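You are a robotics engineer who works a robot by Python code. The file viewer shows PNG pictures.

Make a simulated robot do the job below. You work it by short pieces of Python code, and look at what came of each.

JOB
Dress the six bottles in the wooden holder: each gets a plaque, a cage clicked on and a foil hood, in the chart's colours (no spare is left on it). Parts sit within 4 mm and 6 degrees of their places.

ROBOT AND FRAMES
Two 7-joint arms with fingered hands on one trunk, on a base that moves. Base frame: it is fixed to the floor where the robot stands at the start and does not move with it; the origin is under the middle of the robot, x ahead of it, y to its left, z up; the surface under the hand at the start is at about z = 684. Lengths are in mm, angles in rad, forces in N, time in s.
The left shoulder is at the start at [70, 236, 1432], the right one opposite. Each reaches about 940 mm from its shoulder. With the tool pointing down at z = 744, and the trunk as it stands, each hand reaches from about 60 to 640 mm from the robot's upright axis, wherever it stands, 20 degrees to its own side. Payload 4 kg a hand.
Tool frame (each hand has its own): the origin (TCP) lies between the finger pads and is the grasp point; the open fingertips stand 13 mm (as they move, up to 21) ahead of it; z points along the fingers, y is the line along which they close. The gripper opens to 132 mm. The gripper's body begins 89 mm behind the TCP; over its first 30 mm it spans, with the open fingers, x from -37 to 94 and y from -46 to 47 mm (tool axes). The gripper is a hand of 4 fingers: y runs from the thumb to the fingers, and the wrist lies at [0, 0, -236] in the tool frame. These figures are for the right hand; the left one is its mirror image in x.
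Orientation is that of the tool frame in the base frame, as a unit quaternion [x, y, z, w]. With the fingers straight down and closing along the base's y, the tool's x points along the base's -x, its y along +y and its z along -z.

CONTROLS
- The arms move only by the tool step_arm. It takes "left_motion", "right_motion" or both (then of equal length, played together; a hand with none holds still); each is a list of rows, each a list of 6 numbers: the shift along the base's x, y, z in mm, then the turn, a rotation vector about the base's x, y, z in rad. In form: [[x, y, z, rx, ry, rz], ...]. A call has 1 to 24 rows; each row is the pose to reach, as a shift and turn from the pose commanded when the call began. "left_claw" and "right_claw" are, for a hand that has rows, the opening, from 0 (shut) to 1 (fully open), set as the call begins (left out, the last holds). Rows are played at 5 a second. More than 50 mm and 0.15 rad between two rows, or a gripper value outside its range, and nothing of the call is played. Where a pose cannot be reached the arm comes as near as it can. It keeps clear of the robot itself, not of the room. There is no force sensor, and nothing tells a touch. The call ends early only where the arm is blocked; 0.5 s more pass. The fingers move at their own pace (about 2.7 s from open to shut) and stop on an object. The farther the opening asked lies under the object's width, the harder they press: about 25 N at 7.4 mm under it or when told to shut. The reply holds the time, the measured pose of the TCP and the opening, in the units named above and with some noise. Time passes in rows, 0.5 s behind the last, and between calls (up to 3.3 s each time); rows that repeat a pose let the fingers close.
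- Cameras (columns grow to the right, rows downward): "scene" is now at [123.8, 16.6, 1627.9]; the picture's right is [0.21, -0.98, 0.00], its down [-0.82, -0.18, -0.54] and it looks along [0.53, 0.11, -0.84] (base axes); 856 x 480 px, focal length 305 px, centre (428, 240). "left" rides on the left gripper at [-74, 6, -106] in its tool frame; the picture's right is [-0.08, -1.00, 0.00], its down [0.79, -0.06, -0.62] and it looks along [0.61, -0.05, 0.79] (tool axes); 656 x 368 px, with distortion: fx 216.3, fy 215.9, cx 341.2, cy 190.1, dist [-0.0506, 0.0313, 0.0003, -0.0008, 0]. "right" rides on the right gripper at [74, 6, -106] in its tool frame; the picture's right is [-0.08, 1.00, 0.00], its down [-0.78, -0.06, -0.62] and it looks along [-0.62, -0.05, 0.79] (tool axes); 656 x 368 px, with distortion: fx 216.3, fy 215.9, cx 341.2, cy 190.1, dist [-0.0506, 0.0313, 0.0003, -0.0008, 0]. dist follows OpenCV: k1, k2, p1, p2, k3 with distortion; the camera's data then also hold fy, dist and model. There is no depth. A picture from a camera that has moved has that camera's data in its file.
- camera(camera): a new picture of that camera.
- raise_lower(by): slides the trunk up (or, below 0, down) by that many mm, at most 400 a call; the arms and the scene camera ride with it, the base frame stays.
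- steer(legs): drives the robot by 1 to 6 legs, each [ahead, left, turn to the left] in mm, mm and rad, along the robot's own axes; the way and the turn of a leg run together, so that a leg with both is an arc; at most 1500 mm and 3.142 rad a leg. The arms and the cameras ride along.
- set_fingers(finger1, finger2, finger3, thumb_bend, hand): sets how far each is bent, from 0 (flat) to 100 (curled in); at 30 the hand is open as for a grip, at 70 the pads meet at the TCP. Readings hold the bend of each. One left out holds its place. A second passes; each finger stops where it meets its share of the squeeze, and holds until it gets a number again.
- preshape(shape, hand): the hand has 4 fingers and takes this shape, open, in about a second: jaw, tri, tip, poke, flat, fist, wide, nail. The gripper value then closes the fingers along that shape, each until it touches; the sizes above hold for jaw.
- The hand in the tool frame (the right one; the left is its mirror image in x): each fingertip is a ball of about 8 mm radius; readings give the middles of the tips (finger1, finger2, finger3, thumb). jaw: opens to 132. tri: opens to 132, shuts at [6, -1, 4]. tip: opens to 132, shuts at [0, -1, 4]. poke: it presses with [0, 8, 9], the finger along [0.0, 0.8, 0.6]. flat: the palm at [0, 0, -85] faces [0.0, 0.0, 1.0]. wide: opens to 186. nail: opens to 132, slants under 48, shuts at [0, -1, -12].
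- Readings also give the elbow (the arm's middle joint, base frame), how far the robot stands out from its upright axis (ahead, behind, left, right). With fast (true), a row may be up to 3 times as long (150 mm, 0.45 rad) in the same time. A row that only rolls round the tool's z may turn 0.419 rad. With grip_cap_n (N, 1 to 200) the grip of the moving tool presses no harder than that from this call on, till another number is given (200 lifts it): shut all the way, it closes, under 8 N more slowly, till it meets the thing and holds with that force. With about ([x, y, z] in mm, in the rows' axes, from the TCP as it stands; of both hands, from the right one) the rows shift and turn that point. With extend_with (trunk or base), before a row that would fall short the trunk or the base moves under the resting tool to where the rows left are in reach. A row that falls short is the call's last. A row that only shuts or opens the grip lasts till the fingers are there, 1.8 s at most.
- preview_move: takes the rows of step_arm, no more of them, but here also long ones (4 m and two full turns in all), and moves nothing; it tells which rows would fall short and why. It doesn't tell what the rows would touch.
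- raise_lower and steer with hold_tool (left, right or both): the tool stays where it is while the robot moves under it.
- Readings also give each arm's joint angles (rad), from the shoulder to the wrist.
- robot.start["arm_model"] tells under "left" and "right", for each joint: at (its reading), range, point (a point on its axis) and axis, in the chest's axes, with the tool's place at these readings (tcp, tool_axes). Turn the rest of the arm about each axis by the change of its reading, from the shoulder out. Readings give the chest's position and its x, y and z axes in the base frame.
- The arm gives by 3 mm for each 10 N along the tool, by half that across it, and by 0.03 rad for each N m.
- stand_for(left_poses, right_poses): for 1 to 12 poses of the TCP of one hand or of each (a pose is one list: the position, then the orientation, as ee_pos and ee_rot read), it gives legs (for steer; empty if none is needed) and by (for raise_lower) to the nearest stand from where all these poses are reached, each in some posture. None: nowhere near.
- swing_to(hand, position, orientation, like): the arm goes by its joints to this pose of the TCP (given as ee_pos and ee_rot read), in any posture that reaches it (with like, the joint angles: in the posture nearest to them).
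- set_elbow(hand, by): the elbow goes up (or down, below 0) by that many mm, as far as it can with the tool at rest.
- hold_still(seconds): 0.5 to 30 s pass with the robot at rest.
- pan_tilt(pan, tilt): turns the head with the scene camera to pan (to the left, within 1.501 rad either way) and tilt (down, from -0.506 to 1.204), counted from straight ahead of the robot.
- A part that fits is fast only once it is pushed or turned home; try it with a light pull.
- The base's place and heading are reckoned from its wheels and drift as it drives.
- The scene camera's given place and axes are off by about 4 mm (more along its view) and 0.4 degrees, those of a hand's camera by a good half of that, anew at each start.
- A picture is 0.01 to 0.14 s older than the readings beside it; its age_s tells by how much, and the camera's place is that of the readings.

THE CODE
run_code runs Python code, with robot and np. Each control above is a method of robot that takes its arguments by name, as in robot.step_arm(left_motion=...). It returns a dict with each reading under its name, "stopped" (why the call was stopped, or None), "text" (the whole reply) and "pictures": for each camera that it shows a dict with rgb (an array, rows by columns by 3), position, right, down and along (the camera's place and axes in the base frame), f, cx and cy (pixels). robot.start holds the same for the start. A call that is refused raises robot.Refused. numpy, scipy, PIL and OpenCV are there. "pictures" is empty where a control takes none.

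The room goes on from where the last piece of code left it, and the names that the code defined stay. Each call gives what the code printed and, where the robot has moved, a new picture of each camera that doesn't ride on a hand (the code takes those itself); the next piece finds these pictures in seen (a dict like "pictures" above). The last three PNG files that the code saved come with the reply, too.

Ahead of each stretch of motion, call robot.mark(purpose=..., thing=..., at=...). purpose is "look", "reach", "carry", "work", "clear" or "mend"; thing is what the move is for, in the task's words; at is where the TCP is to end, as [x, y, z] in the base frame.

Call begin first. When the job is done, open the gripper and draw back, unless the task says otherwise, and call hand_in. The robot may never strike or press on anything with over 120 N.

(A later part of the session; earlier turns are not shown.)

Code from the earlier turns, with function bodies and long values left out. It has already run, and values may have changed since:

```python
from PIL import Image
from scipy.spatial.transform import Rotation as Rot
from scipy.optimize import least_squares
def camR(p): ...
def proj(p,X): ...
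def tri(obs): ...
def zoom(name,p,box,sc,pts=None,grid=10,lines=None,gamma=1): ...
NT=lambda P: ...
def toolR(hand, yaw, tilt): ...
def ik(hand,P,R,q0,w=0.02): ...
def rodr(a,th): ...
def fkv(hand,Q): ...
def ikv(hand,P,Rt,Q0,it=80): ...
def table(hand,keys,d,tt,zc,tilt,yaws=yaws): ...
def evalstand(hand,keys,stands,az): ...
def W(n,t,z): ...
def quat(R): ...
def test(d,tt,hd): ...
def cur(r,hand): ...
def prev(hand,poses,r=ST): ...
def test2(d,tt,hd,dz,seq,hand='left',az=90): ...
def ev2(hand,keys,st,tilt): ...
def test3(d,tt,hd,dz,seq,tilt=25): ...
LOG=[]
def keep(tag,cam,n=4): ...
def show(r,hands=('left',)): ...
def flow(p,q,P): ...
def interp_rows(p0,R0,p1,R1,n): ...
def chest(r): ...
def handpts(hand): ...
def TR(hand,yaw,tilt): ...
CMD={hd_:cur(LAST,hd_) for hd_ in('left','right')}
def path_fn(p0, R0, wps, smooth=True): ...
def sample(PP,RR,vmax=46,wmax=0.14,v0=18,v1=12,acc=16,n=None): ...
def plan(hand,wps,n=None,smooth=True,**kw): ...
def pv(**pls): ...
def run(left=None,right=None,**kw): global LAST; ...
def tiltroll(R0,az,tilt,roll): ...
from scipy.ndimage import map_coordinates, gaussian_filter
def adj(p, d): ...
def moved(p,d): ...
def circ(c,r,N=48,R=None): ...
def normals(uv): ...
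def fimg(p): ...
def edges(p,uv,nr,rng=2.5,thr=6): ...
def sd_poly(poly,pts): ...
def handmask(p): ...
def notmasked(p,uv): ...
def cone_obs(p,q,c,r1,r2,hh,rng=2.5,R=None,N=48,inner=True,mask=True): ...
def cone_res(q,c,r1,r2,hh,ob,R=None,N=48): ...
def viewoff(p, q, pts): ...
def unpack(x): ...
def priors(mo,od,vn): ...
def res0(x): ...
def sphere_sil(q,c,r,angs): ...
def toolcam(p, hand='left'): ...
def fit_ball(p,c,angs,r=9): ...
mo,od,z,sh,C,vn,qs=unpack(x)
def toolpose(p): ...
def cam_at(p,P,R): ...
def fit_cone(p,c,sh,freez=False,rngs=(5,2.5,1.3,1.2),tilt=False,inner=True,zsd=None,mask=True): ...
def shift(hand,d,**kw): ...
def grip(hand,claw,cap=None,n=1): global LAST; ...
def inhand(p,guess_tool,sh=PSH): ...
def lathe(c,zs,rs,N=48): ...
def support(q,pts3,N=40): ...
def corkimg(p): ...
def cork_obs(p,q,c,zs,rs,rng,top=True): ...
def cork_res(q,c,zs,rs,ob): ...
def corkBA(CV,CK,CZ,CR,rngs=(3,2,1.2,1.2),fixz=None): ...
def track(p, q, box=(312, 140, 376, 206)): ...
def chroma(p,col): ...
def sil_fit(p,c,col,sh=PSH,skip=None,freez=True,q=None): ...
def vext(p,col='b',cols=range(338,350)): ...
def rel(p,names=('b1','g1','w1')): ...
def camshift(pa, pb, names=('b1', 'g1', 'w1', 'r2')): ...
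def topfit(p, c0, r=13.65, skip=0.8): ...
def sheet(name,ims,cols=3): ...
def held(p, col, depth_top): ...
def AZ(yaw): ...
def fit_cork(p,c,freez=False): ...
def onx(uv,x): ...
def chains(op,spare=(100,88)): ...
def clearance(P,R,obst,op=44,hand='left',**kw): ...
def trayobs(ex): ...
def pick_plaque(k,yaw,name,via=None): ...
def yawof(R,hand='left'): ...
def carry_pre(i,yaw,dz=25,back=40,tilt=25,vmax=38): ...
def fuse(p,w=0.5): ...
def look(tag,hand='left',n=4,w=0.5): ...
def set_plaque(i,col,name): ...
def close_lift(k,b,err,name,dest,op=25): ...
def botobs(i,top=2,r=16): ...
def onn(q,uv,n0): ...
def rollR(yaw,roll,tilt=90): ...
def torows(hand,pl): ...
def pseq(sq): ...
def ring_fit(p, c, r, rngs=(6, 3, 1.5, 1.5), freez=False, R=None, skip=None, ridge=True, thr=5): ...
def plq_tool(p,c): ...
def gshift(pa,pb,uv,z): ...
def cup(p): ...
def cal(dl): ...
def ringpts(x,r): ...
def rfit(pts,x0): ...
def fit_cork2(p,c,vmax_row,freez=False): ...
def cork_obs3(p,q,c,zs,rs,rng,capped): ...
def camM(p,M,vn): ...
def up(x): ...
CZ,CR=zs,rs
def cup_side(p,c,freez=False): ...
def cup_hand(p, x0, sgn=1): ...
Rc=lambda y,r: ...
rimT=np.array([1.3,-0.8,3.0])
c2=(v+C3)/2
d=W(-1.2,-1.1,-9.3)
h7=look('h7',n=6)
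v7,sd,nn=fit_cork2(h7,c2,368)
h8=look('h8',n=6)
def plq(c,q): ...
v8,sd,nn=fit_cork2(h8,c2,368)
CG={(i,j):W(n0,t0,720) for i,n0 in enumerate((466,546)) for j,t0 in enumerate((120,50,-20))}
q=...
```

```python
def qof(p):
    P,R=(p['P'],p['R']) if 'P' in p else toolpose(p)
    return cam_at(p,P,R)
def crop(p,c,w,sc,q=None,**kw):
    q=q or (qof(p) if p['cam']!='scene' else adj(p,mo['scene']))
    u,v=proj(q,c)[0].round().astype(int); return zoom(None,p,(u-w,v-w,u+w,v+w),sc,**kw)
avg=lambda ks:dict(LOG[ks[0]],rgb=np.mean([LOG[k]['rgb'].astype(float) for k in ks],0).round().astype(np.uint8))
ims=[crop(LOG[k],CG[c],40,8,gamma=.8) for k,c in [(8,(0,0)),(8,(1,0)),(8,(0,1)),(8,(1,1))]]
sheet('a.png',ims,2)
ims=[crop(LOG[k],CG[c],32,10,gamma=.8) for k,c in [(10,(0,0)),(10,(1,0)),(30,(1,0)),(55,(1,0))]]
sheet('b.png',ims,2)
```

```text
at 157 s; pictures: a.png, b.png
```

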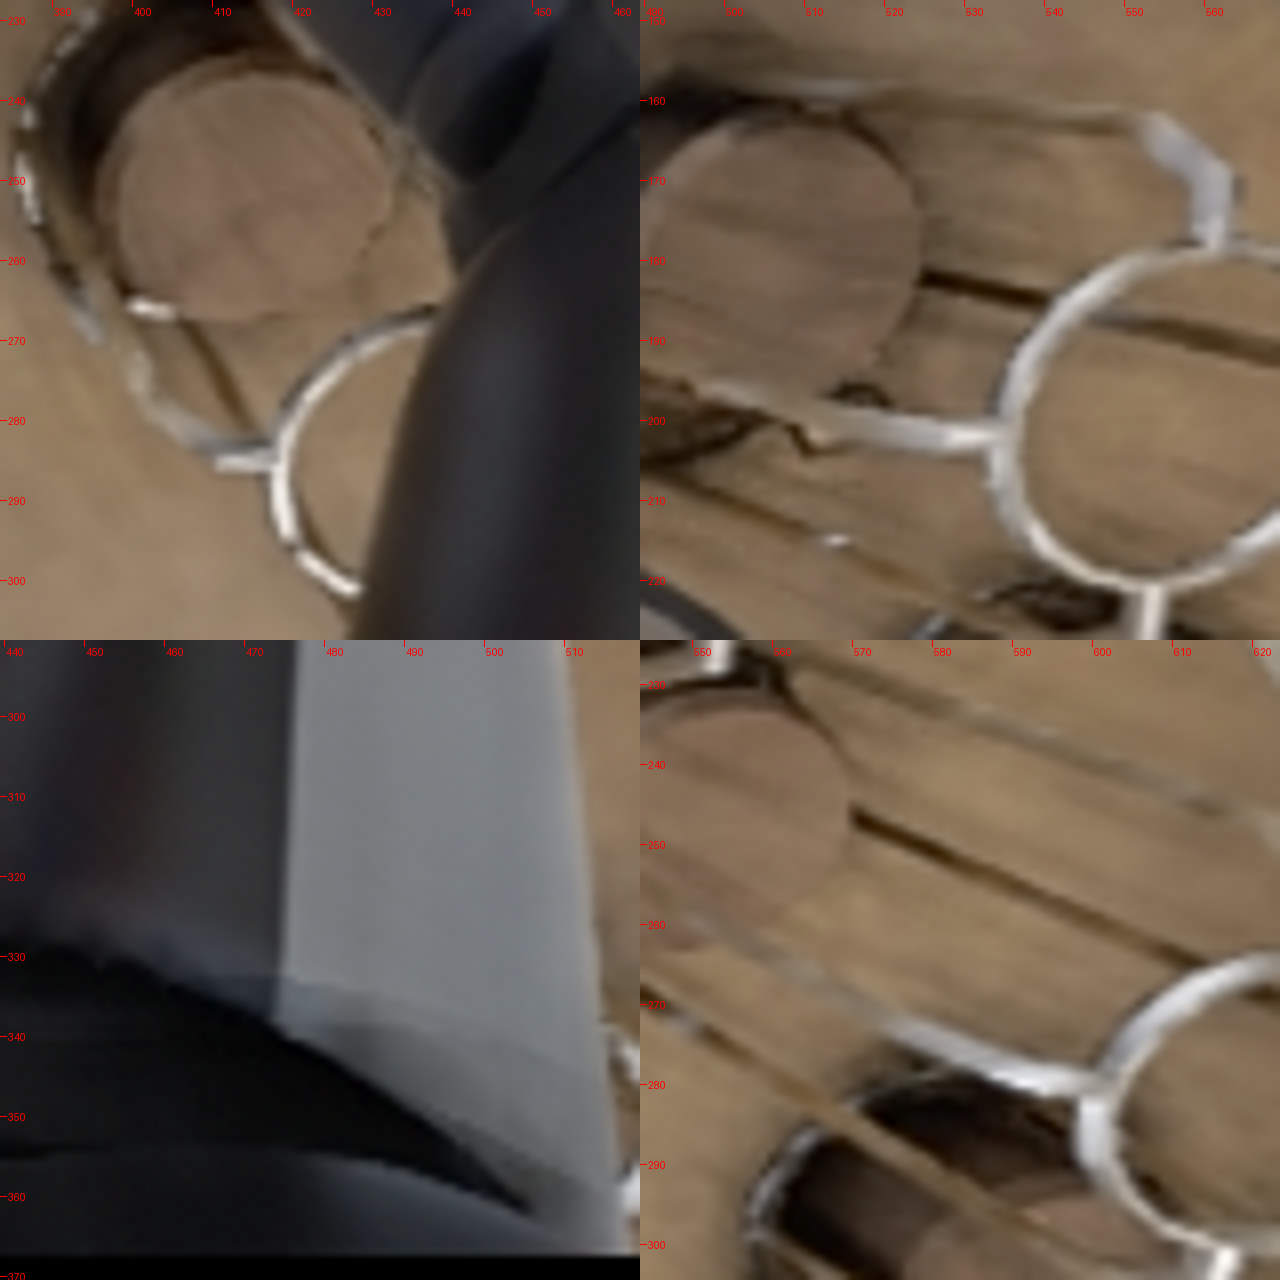

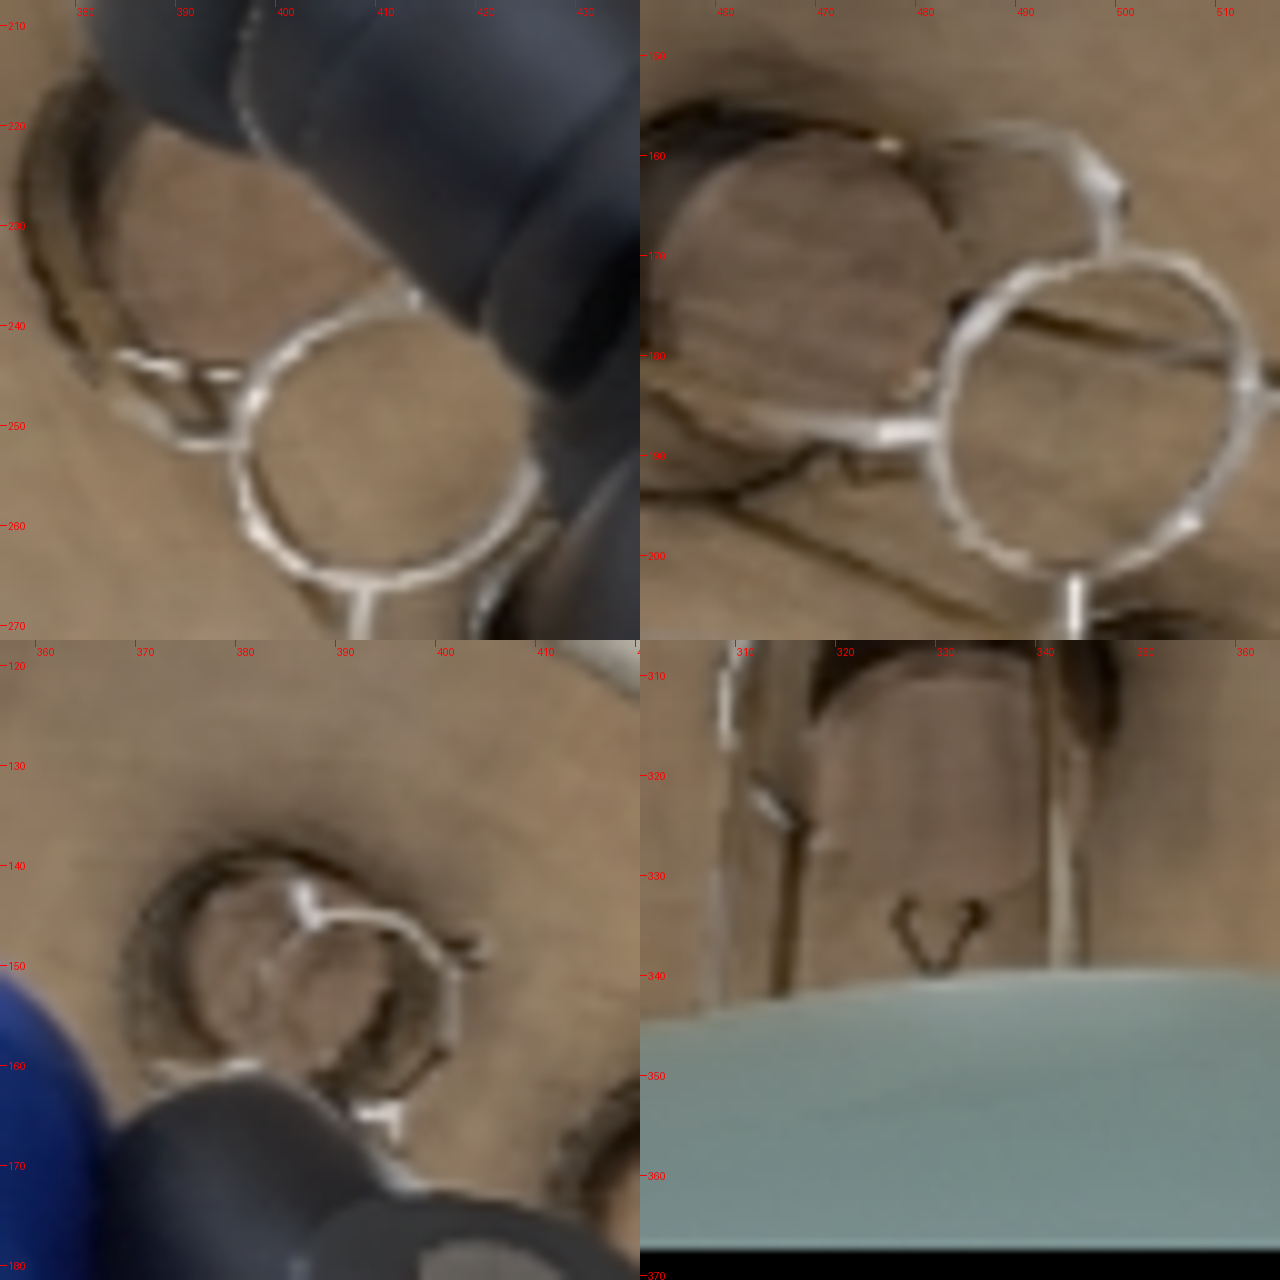

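```python
Q={k:qof(LOG[k]) for k in (4,7,8,9,10,14,15,30,53,55)}
ims=[]
for k in (8,10,30,4,14,21):
    p=LOG[k]; q=qof(p); u,v=proj(q,W(546,115,715))[0].round().astype(int)
    w=64 if k in(8,14,21) else 45
    im=zoom(None,p,(u-w,v-w,u+w,v+w),640//(2*w),gamma=.8).resize((640,640)); ims.append(im)
sheet('a.png',ims,3)
```

```text
at 157 s; pictures: a.png
```

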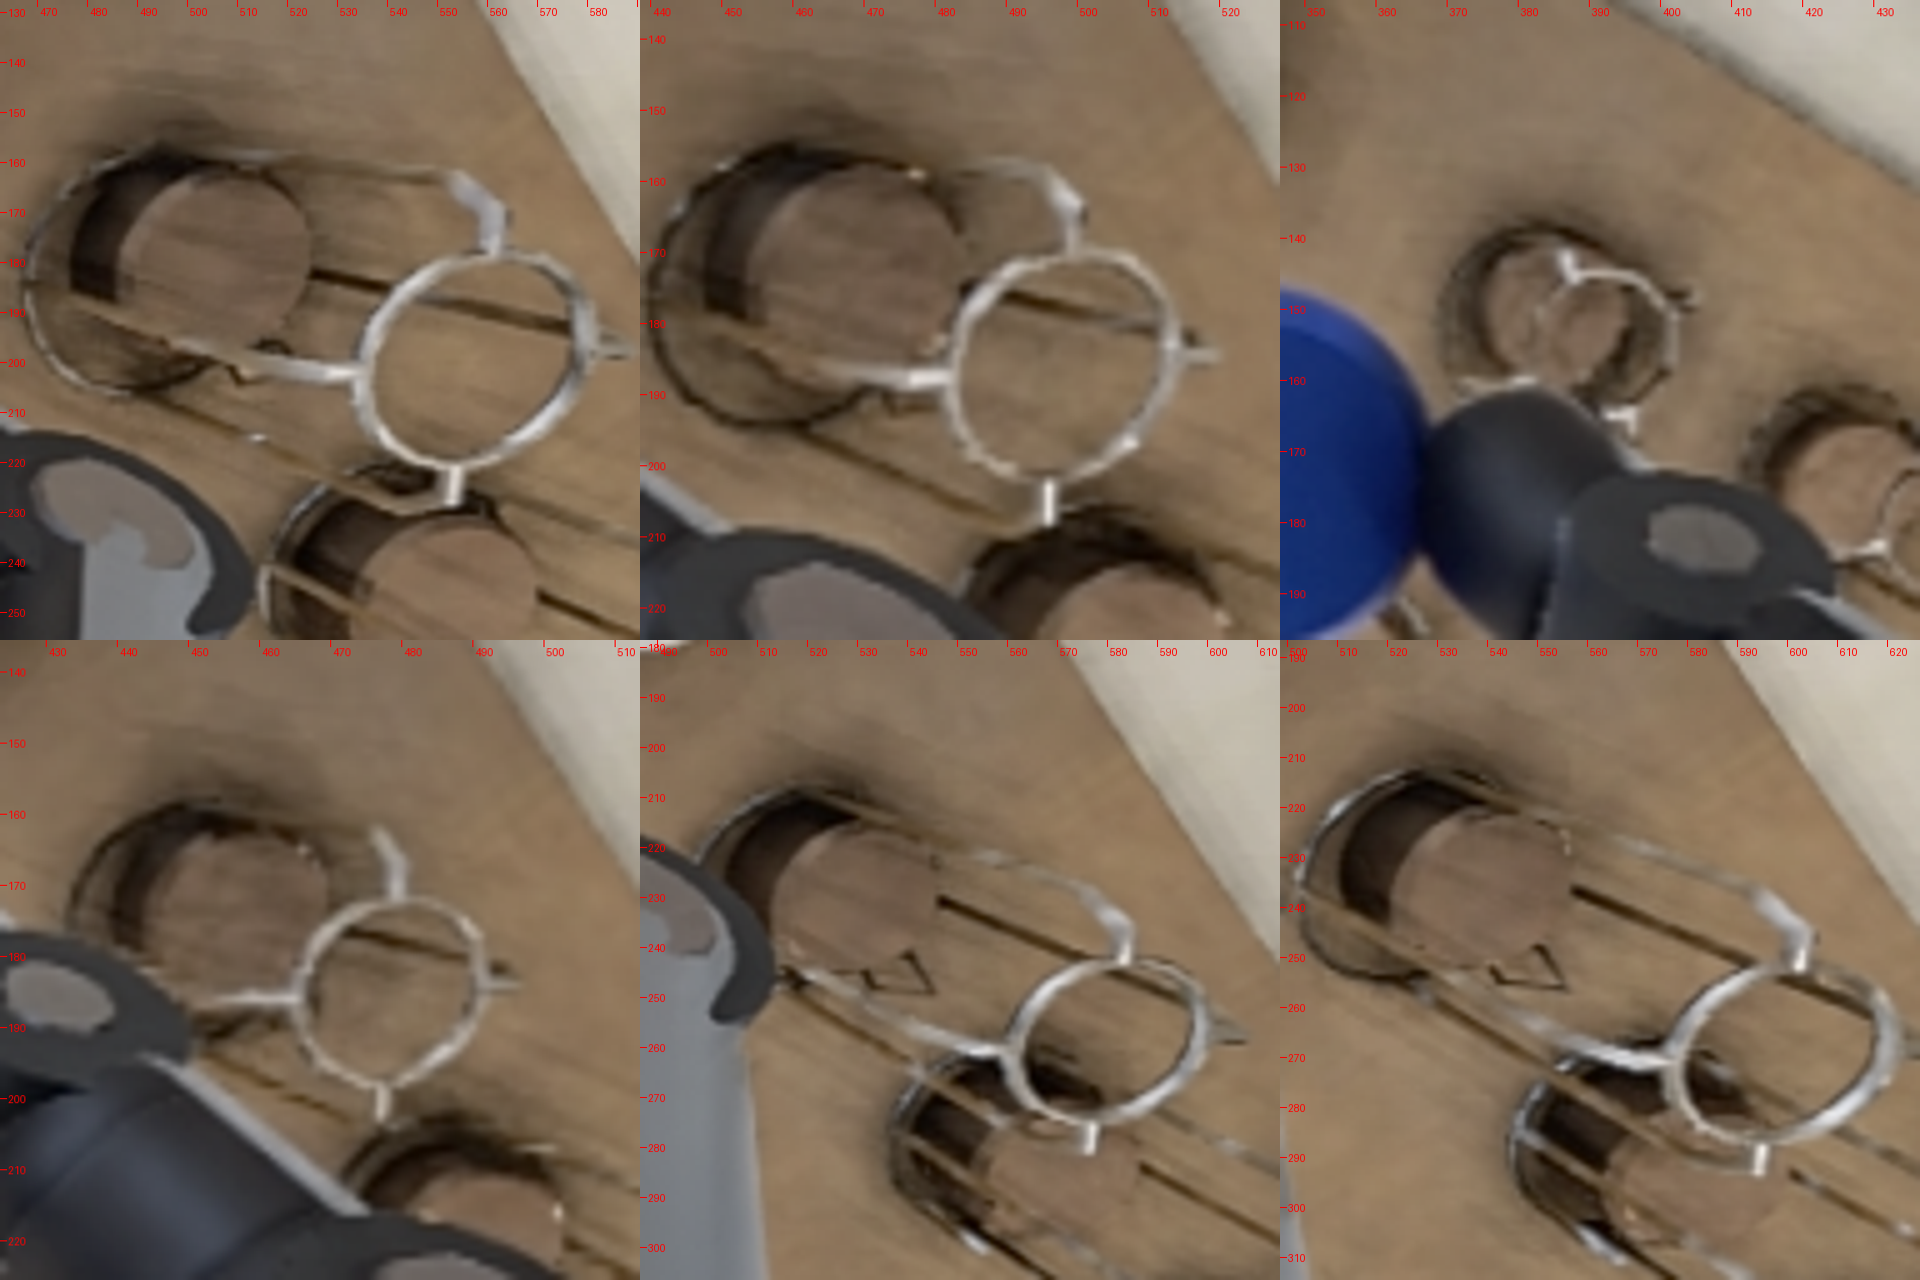

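```python
J={8:[(561.3,178.3),(579.8,196.7),(552.8,220.5),(534.2,202.2)],10:[(499.3,170.2),(513.2,184.3),(496,201.8),(482,187.5)],4:[(479.3,172),(491.3,184),(477,198),(465.7,186)],14:[(583,242.5),(599,256.5),(576.5,275),(560.3,261.7)],21:[(602.5,251.7),None,(594.5,286.7),(577,271.3)],30:[(387.7,145),None,None,None]}
Q[21]=qof(LOG[21]); X=[]
for j in range(4):
    x,res=tri([(Q[k],np.array(J[k][j])) for k in J if J[k][j]]); X.append(x); print(NT(x),res)
X=np.array(X); c=X.mean(0); print(NT(c),np.linalg.norm(X-c,axis=1),np.degrees(np.arctan2(*(NT(X)-NT(c))[:,[1,0]].T)))
def cage_lines(c,yaw,prof=((11.5,0),(15.5,-1),(18,-7),(18.3,-45)),rb=18.3,R=None,N=48):
    # c: top ring centre; yaw: table azimuth of one strut
    R=np.eye(3) if R is None else R
    L=[circ([0,0,0],prof[0][0],N),circ([0,0,prof[-1][1]],rb,N)]; L=[np.r_[l,l[:1]] for l in L]
    for k in range(4):
        a=AZ(yaw+90*k); L.append(np.array([a*r+[0,0,z] for r,z in prof]))
    return [np.asarray(c)+l@R.T for l in L]
ims=[]
for k in (8,10,30,4,14,21):
    p=LOG[k]; q=qof(p); u,v=proj(q,W(546,115,715))[0].round().astype(int)
    w=64 if k in(8,14,21) else 45
    im=zoom(None,p,(u-w,v-w,u+w,v+w),640//(2*w),gamma=.8,lines=[proj(q,l) for l in cage_lines(c,45)]).resize((640,640)); ims.append(im)
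sheet('a.png',ims,3)
```

```text
[[549.16 128.91 738.12]] [array([-1.6,  0.7]), array([ 0.5, -1.5]), array([ 0.4, -0.3]), array([-0.2,  0.4]), array([-0.3,  0.9]), array([0.1, 0.1])]
[[552.03 112.57 737.36]] [array([-1.6,  1.4]), array([ 0.8, -1.2]), array([ 0.4, -0.5]), array([-0.5,  0.7])]
[[535.17 110.51 738.11]] [array([-0.9,  0.9]), array([ 0.3, -1.1]), array([ 0.5, -0.1]), array([-0.4,  0.1]), array([-0.2,  0.5])]
[[532.68 126.55 738.34]] [array([-0.5,  0.8]), array([ 0.1, -0.8]), array([-0.1,  0.4]), array([ 0.4, -0.7]), array([0.1, 0.5])]
[[542.26 119.63 737.98]] [11.57 12.07 11.56 11.82] [  53.36  -35.87 -127.86  144.19]
at 157 s; pictures: a.png
```

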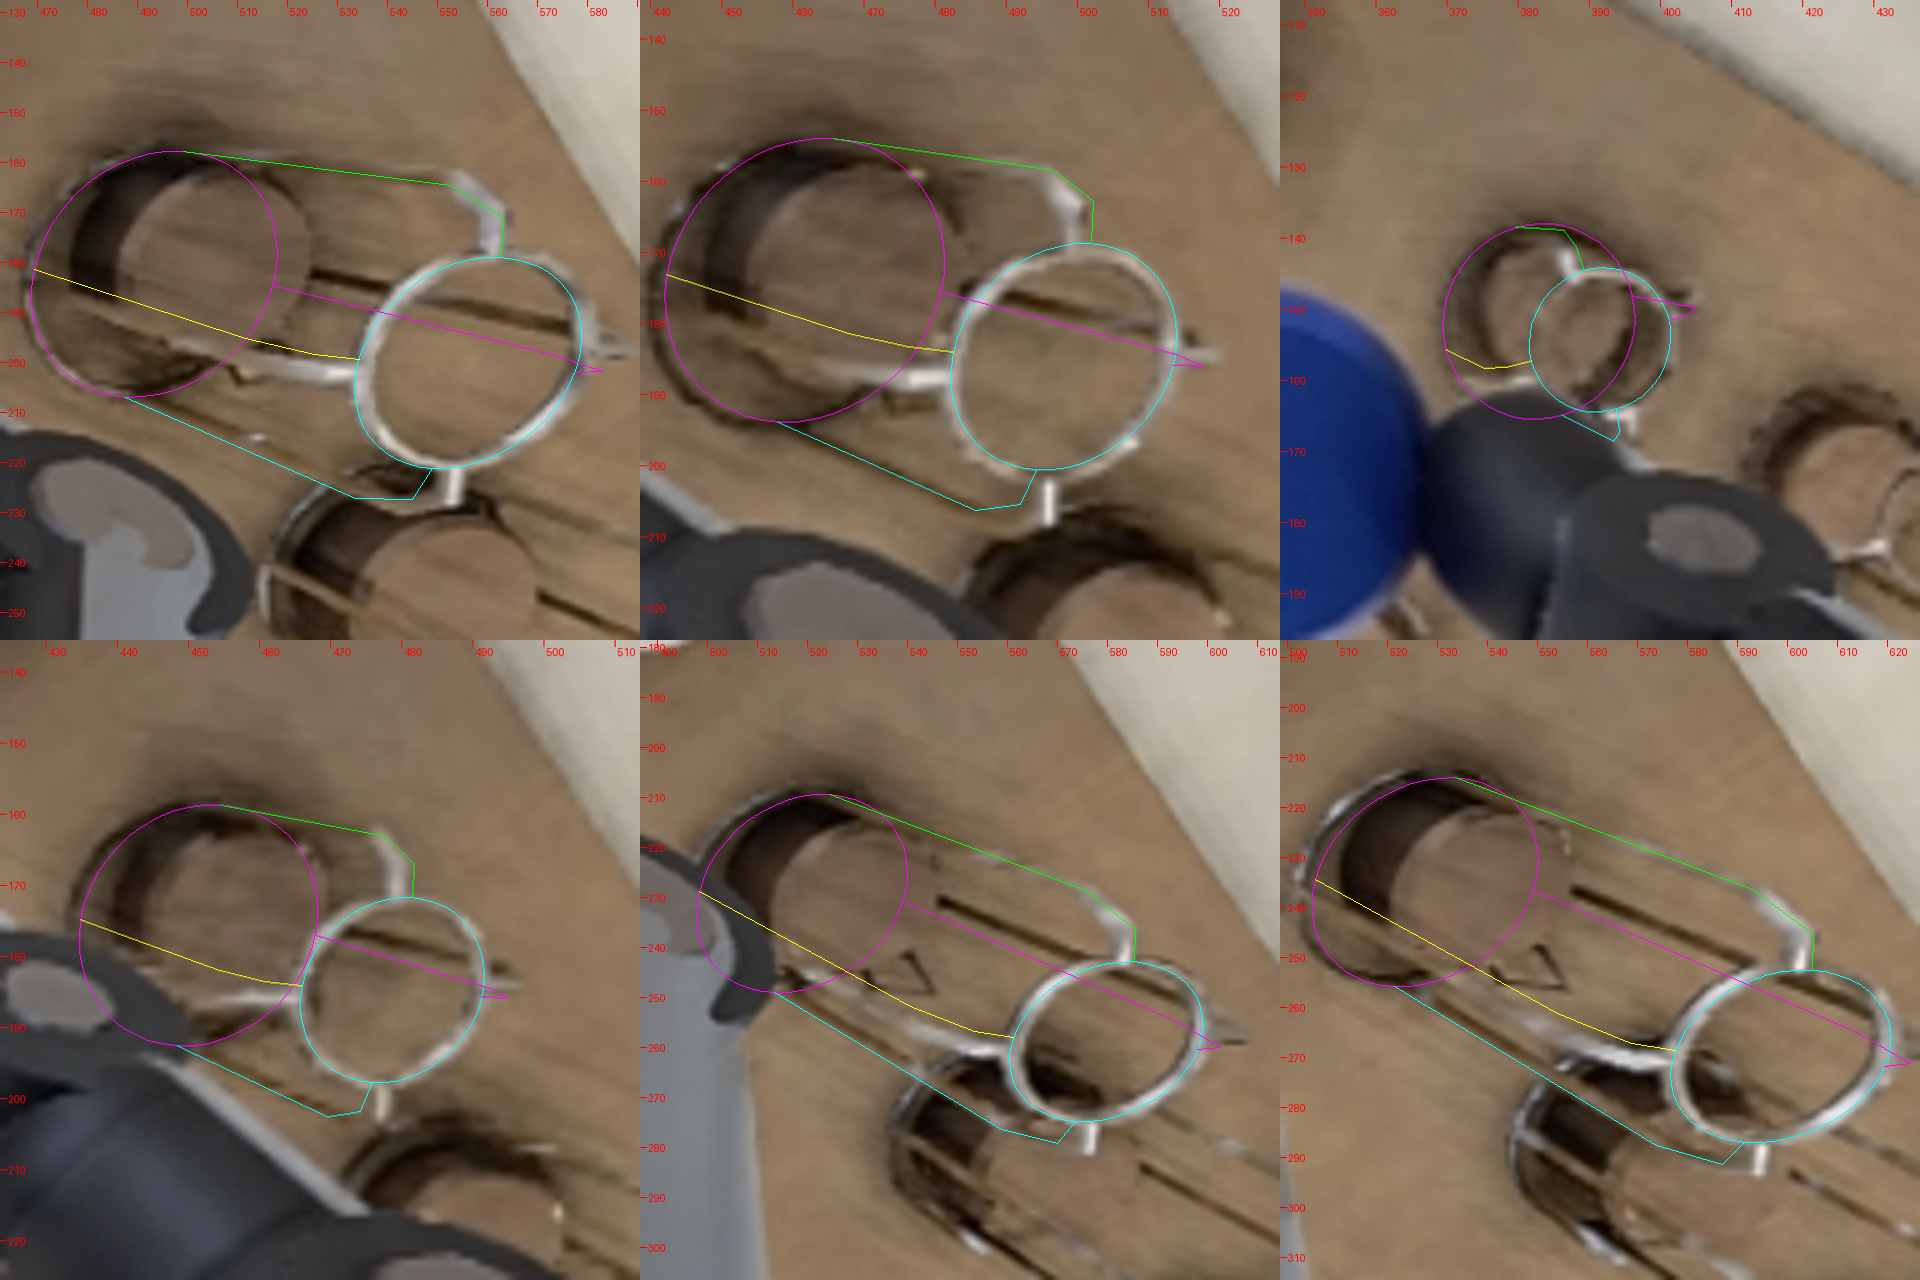

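```python
def cage_pts(sh,yaw):
    rt,r1,z1,r2,z2,r3,H=sh
    P=[];Tg=[];kind=[]
    for r,z,N,kd in((rt,0,32,0),(r3,-H,40,1)):
        a=np.linspace(0,2*np.pi,N,endpoint=False)+.1
        P+=list(np.c_[r*np.cos(a),r*np.sin(a),z+0*a]); Tg+=list(np.c_[-np.sin(a),np.cos(a),0*a]); kind+=[kd]*N
    prof=np.array([(rt,0),(r1,-z1),(r2,-z2),(r3,-H)])
    for k in range(4):
        a=AZ(yaw+90*k)
        for s_,fs in((0,(.55,.8)),(1,(.25,.5,.75)),(2,np.linspace(.05,.92,12))):
            A,B=[a*prof[i,0]+[0,0,prof[i,1]] for i in(s_,s_+1)]
            for f in fs: P.append(A+(B-A)*f); Tg.append((B-A)/np.linalg.norm(B-A)); kind.append(2+s_)
    return np.array(P),np.array(Tg),np.array(kind)
def ridges(p,uv,nr,rng,w=1.4,thr=5):
    im=np.asarray(p['rgb']).astype(float); ss=np.arange(-rng-w-.5,rng+w+.51,.1); k=int(round(w/.1))
    P=uv[:,None]+nr[:,None]*ss[None,:,None]; tg=np.c_[nr[:,1],-nr[:,0]]
    prof=sum(np.stack([map_coordinates(im[:,:,c_],[P[:,:,1]+o*tg[:,1:],P[:,:,0]+o*tg[:,:1]],order=3,mode='nearest') for c_ in range(3)],2) for o in(-.8,0,.8))/3
    g=prof.mean(2); a=g[:,k:-k]-g[:,:-2*k]; b=g[:,k:-k]-g[:,2*k:]
    r=np.where(a*b>0,np.sqrt(np.abs(a*b)),0); sm=ss[k:-k]
    i=(r*np.exp(-.5*(sm/(rng*1.3))**2)).argmax(1); ar=np.arange(len(i))
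    ok=(r[ar,i]>thr)&(np.abs(sm[i])<rng+.2)&(uv[:,0]>4)&(uv[:,1]>4)&(uv[:,0]<im.shape[1]-5)&(uv[:,1]<im.shape[0]-5)
    return uv+nr*sm[i][:,None],ok,r[ar,i]
def cage_geo(q,c,yaw,sh,rv=(0,0,0)):
    P,Tg,kind=cage_pts(sh,yaw); R=Rot.from_rotvec(np.radians(rv)).as_matrix(); P=P@R.T+c; Tg=Tg@R.T
    uv=proj(q,P); t2=proj(q,P+Tg*.2)-uv; L=np.linalg.norm(t2,axis=1,keepdims=True); t2/=L
    return uv,np.c_[t2[:,1],-t2[:,0]],kind
def cage_draw(q,c,yaw,sh,rv=(0,0,0)):
    rt,r1,z1,r2,z2,r3,H=sh
    return [proj(q,l) for l in cage_lines(c,yaw,((rt,0),(r1,-z1),(r2,-z2),(r3,-H)),r3,Rot.from_rotvec(np.radians(rv)).as_matrix())]
ks=[8,10,4,14,21,30]
x=np.r_[c,53.5,11.8,15.8,1,18.3,7,18.5,46,np.zeros(2*len(ks))]
for rng in(2.5,1.8,1.2,1.0):
    ob=[]
    for m,k in enumerate(ks):
        uv,nr,kind=cage_geo(Q[k],x[:3],x[3],x[4:11]); e,ok,_=ridges(LOG[k],uv+x[11+2*m:13+2*m],nr,rng); ob.append((e,nr,ok))
    def f(x):
        return np.r_[np.concatenate([np.sum((cage_geo(Q[k],x[:3],x[3],x[4:11])[0]+x[11+2*m:13+2*m]-ob[m][0])*ob[m][1],1)[ob[m][2]] for m,k in enumerate(ks)])/.3,x[11:]/.7]
    s_=least_squares(f,x,loss='cauchy'); x=s_.x
print(NT(x[:3]),x[3:11],x[11:],np.median(np.abs(s_.fun))*.3)
SH=x[4:11].copy()
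ims=[]
for m,k in enumerate(ks):
    p=LOG[k]; q=qof(p); u,v=proj(q,W(546,115,715))[0].round().astype(int)
    w=64 if k in(8,14,21) else 45
    im=zoom(None,p,(u-w,v-w,u+w,v+w),640//(2*w),gamma=.8,lines=[l+x[11+2*m:13+2*m] for l in cage_draw(q,x[:3],x[3],SH)]).resize((640,640)); ims.append(im)
sheet('a.png',ims,3); xc=x.copy()
```

```text
[[542.74 119.62 737.56]] [53.54 11.4  16.21 -0.59 18.19  5.82 18.43 47.77] [ 0.65  0.09 -0.43  1.65 -0.3   0.46  0.12  0.32 -0.36  0.34  0.    0.91] 0.25306408457400265
at 157 s; pictures: a.png
```

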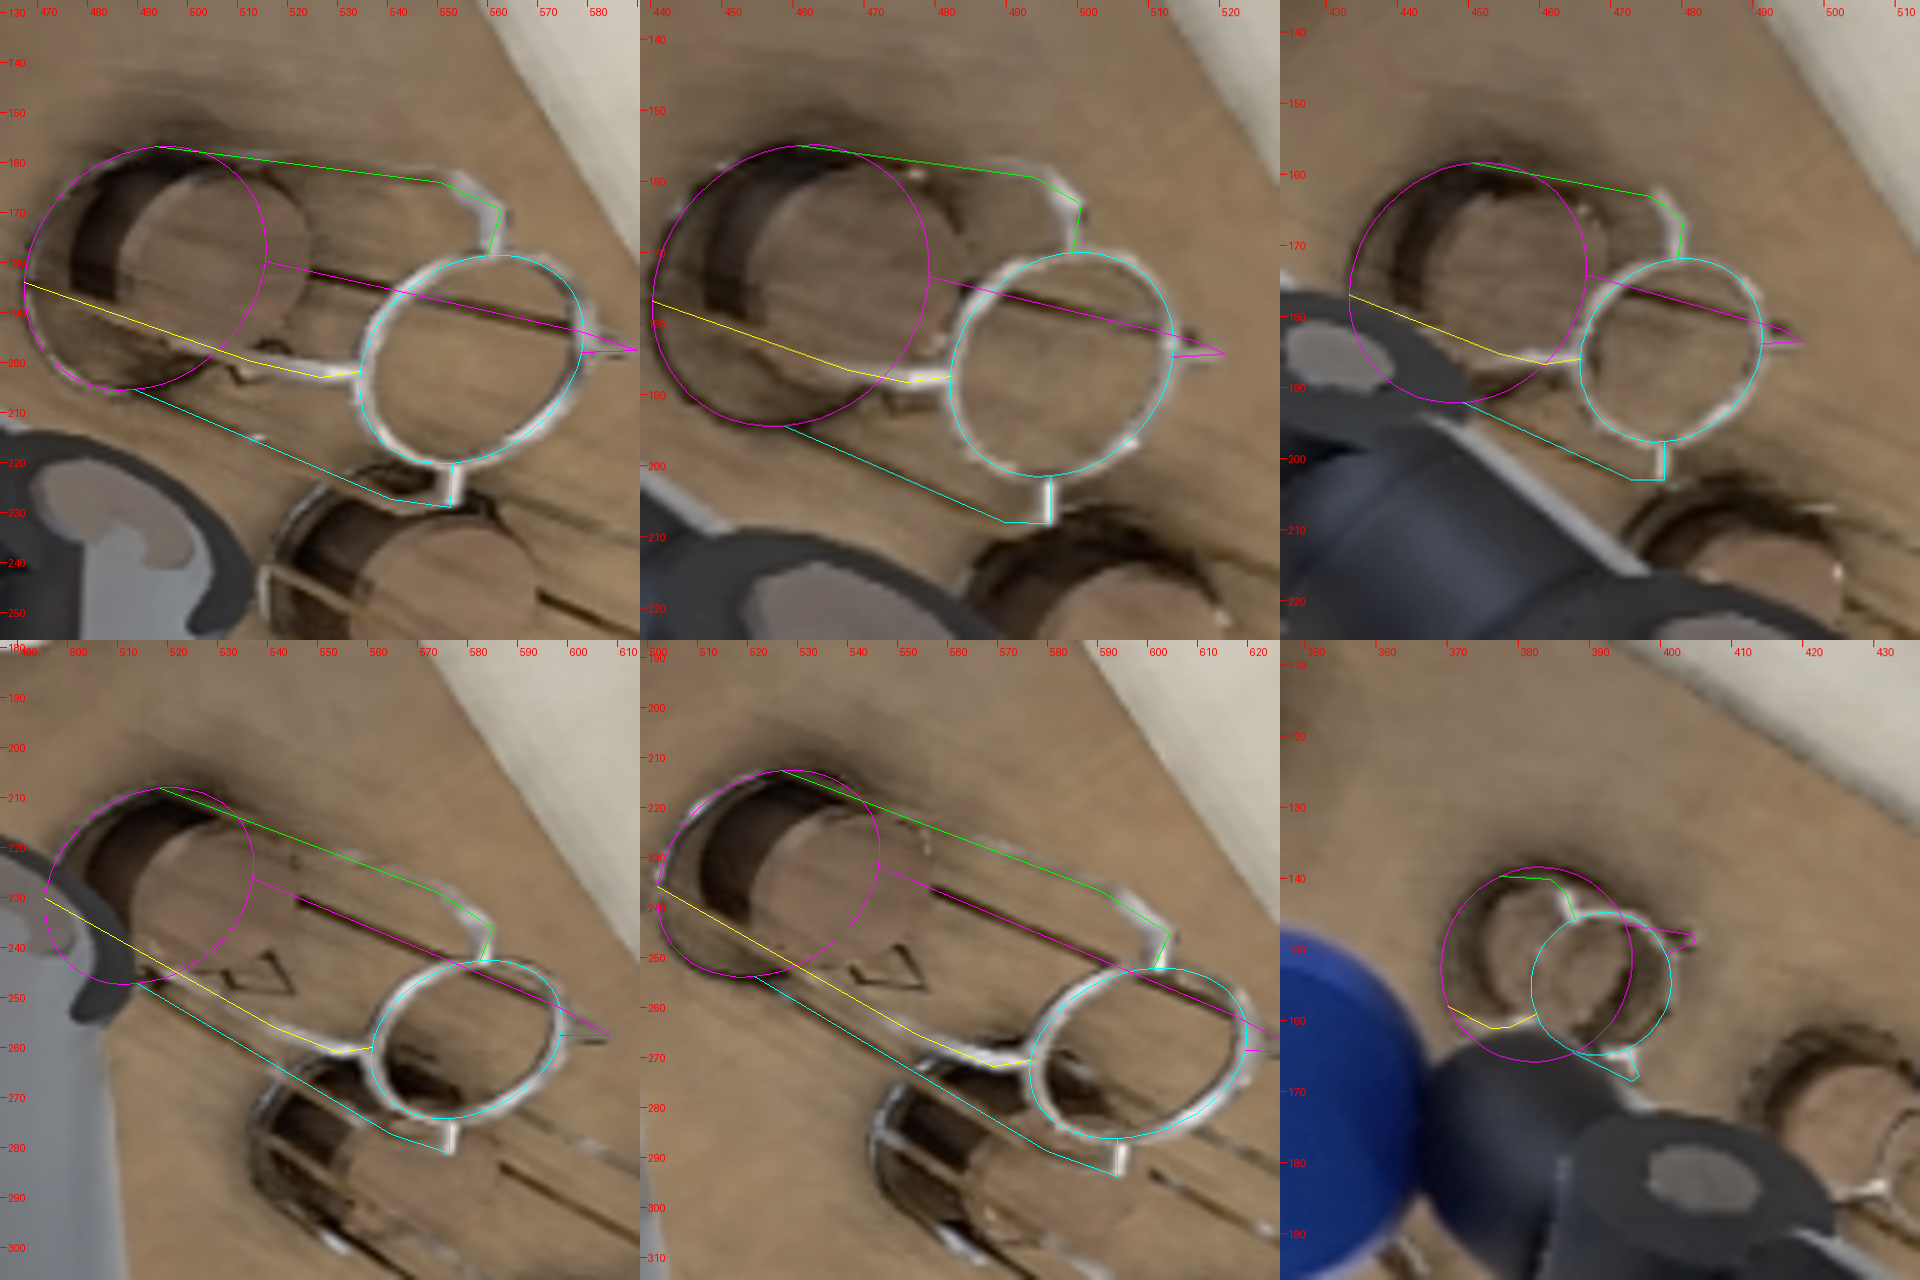

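```python
from scipy.ndimage import gaussian_filter
SH=np.array([11.5,16.0,0.0,18.3,6.0,18.4,47.6])
def ridgemap(p,s=.8):
    g=np.asarray(p['rgb']).astype(float).mean(2); g=np.log(g+25)*100
    return [gaussian_filter(g,s,order=o) for o in((0,2),(1,1),(2,0))]
def cage_score(Hs,q,c,yaw,rv=(0,0,0)):
    uv,nr,kind=cage_geo(q,c,yaw,SH,rv); h=[map_coordinates(m,[uv[:,1],uv[:,0]],order=1,cval=0) for m in Hs]
    r=h[0]*nr[:,0]**2+2*h[1]*nr[:,0]*nr[:,1]+h[2]*nr[:,1]**2
    r=np.where(np.isin(kind,(0,2,3)),np.clip(-r,0,8),np.clip(np.abs(r),0,5)*.7); return r.mean()
def cage_fit(p,q,c,yaw,free=(0,1,3),rv=(0,0,0),rngs=(1.8,1.2,1.0),sd=None,keepf=None):
    x=np.r_[c,yaw,rv[0],rv[1]].astype(float); x0=x.copy(); free=list(free); sd=np.array(sd if sd is not None else [20,20,20,30,20,20.])
    for rng in rngs:
        uv,nr,kind=cage_geo(q,x[:3],x[3],SH,(x[4],x[5],0)); e,ok,_=ridges(p,uv,nr,rng)
        if keepf: ok&=keepf(uv,kind)
        def f(y):
            z=x.copy(); z[free]=y
            return np.r_[np.sum((cage_geo(q,z[:3],z[3],SH,(z[4],z[5],0))[0]-e)*nr,1)[ok]/.3,((z-x0)/sd)[free]]
        s_=least_squares(f,x[free],loss='cauchy'); x[free]=s_.x
    return x,np.median(np.abs(s_.fun))*.3,ok.sum()
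def cage_find(p,q,c0,span=9,yaws=np.arange(0,90,7.5),st=1.0):
    Hs=ridgemap(p); best=(-1,)
    # position from the two rings first, then heading
    sc=[(cage_score(Hs,q,c0+W(a,b,0),45),a,b) for a in np.arange(-span,span+.1,st) for b in np.arange(-span,span+.1,st)]
    for s0,a,b in sorted(sc)[-6:]:
        for y in np.arange(0,90,3.):
            s=cage_score(Hs,q,c0+W(a,b,0),y)
            if s>best[0]: best=(s,a,b,y)
    x,e,n=cage_fit(p,q,c0+W(best[1],best[2],0),best[3]); return x,best[0],e,n
CG={(i,j):W(n0,t0,737.6) for i,n0 in enumerate((463,543)) for j,t0 in enumerate((120,50,-20))}
ims=[]
for kk,ks in {(0,0):(10,30,4),(1,1):(10,30,4),(0,1):(30,10,3),(1,2):(30,10,4),(0,2):(30,4,3)}.items():
    for k in ks:
        p=LOG[k]; q=qof(p); x,s,e,n=cage_find(p,q,CG[kk]); print(kk,k,NT(x[:3]),round(x[3],1),round(s,2),round(e,2),n)
        u,v=proj(q,x[:3]-[0,0,22])[0].round().astype(int); w=40
        ims.append(zoom(None,p,(u-w,v-w,u+w,v+w),5,gamma=.8,lines=cage_draw(q,x[:3],x[3],SH)))
sheet('a.png',ims,3)
```

```text
(0, 0) 10 [[464.56 119.21 737.6 ]] 45.0 3.21 0.23 72
(0, 0) 30 [[464.87 119.54 737.6 ]] 43.8 3.43 0.19 101
(0, 0) 4 [[465.11 120.05 737.6 ]] 45.3 4.29 0.22 113
(1, 1) 10 [[545.02  50.87 737.6 ]] 44.5 4.34 0.27 111
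(1, 1) 30 [[544.7   51.49 737.6 ]] 44.3 3.98 0.25 108
(1, 1) 4 [[545.42  51.5  737.6 ]] 11.6 3.32 0.28 68
(0, 1) 30 [[467.42  49.85 737.6 ]] 45.0 2.83 0.19 65
(0, 1) 10 [[457.15  42.82 737.6 ]] 20.7 1.54 0.29 20
(0, 1) 3 [[466.81  51.03 737.6 ]] 46.2 4.52 0.19 124
(1, 2) 30 [[544.77 -18.13 737.6 ]] 49.6 4.33 0.25 108
(1, 2) 10 [[545.   -18.91 737.6 ]] 49.3 4.63 0.29 111
(1, 2) 4 [[545.7  -18.74 737.6 ]] 50.0 4.2 0.21 101
(0, 2) 30 [[467.96 -12.62 737.6 ]] 16.0 1.28 0.08 13
(0, 2) 4 [[466.51 -21.42 737.6 ]] 55.1 1.39 0.11 7
(0, 2) 3 [[463.47 -15.74 737.6 ]] 45.3 4.46 0.2 128
at 157 s; pictures: a.png
```

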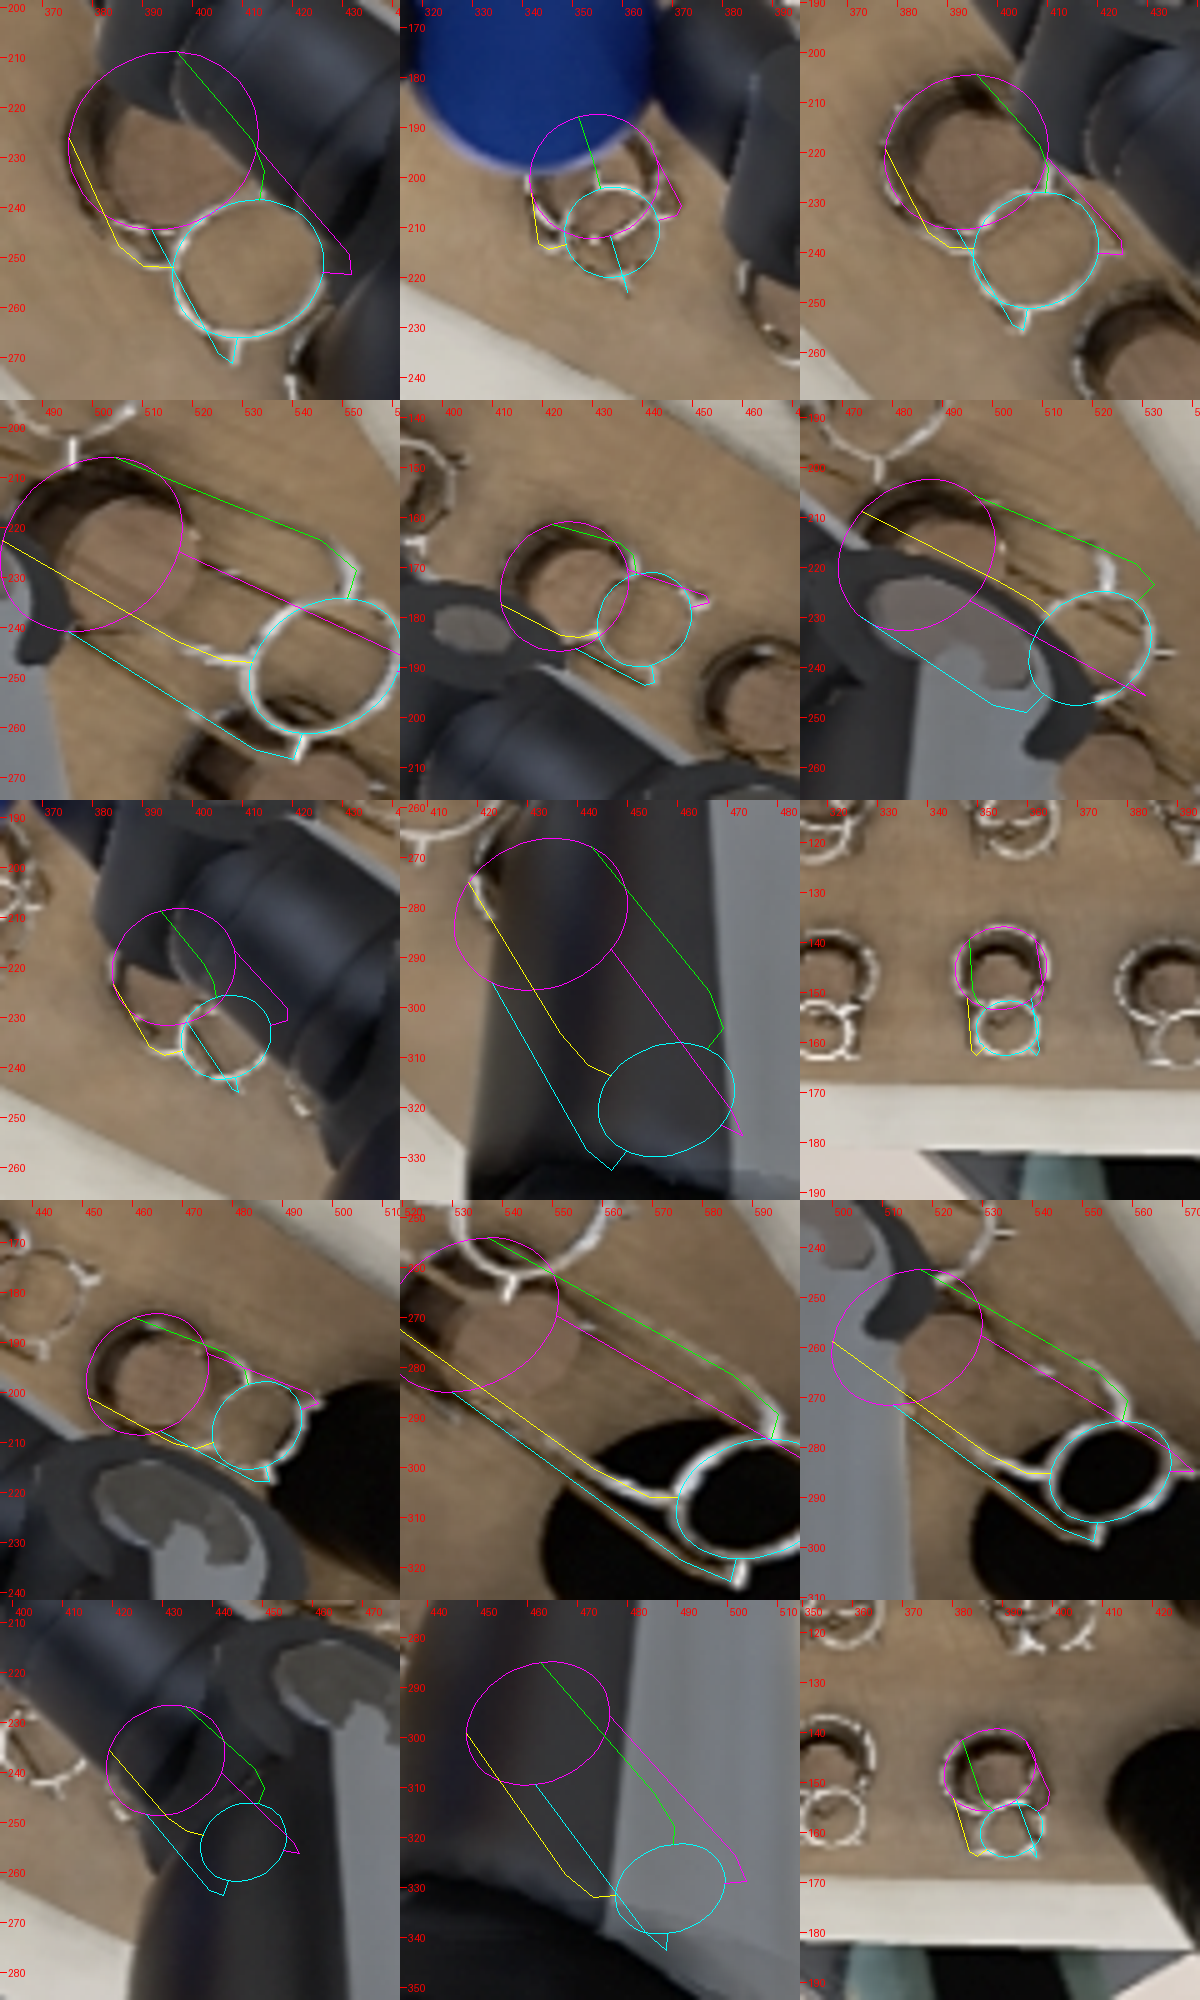

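```python
CG={(0,0):(W(464.9,119.6,737.6),45),(1,0):(W(542.7,119.6,737.6),53.5),(1,1):(W(545,51.2,737.6),44.5),(0,1):(W(467.2,50.3,737.6),45.5),(1,2):(W(545.1,-18.6,737.6),49.6),(0,2):(W(463.8,-16.5,737.6),45)}
T_={p['tag']:p for p in LOG}
print([ (k,p['tag']) for k,p in enumerate(LOG) if k>55])
ims=[]
for k in (3,11,31,38,50,30):
    p=LOG[k]; ims.append(Image.fromarray(p['rgb']).resize((984,552),Image.LANCZOS))
sheet('a.png',ims,2)
```

```text
[(56, 'pre1'), (57, 'down1'), (58, 'rel1'), (59, 'nail1'), (60, 'nail2'), (61, 'nail3'), (62, 'nail4'), (63, 'nail5'), (64, 'nail6'), (65, 'nail7'), (66, 'nail8'), (67, 'nail9'), (68, 'cup1'), (69, 'cup2'), (70, 'cup3'), (71, 'cup4'), (72, 'side0'), (73, 'side1'), (74, 'side2'), (75, 'side3'), (76, 'side4'), (77, 'h5'), (78, 'h6'), (79, 'h7'), (80, 'h8')]
at 157 s; pictures: a.png
```

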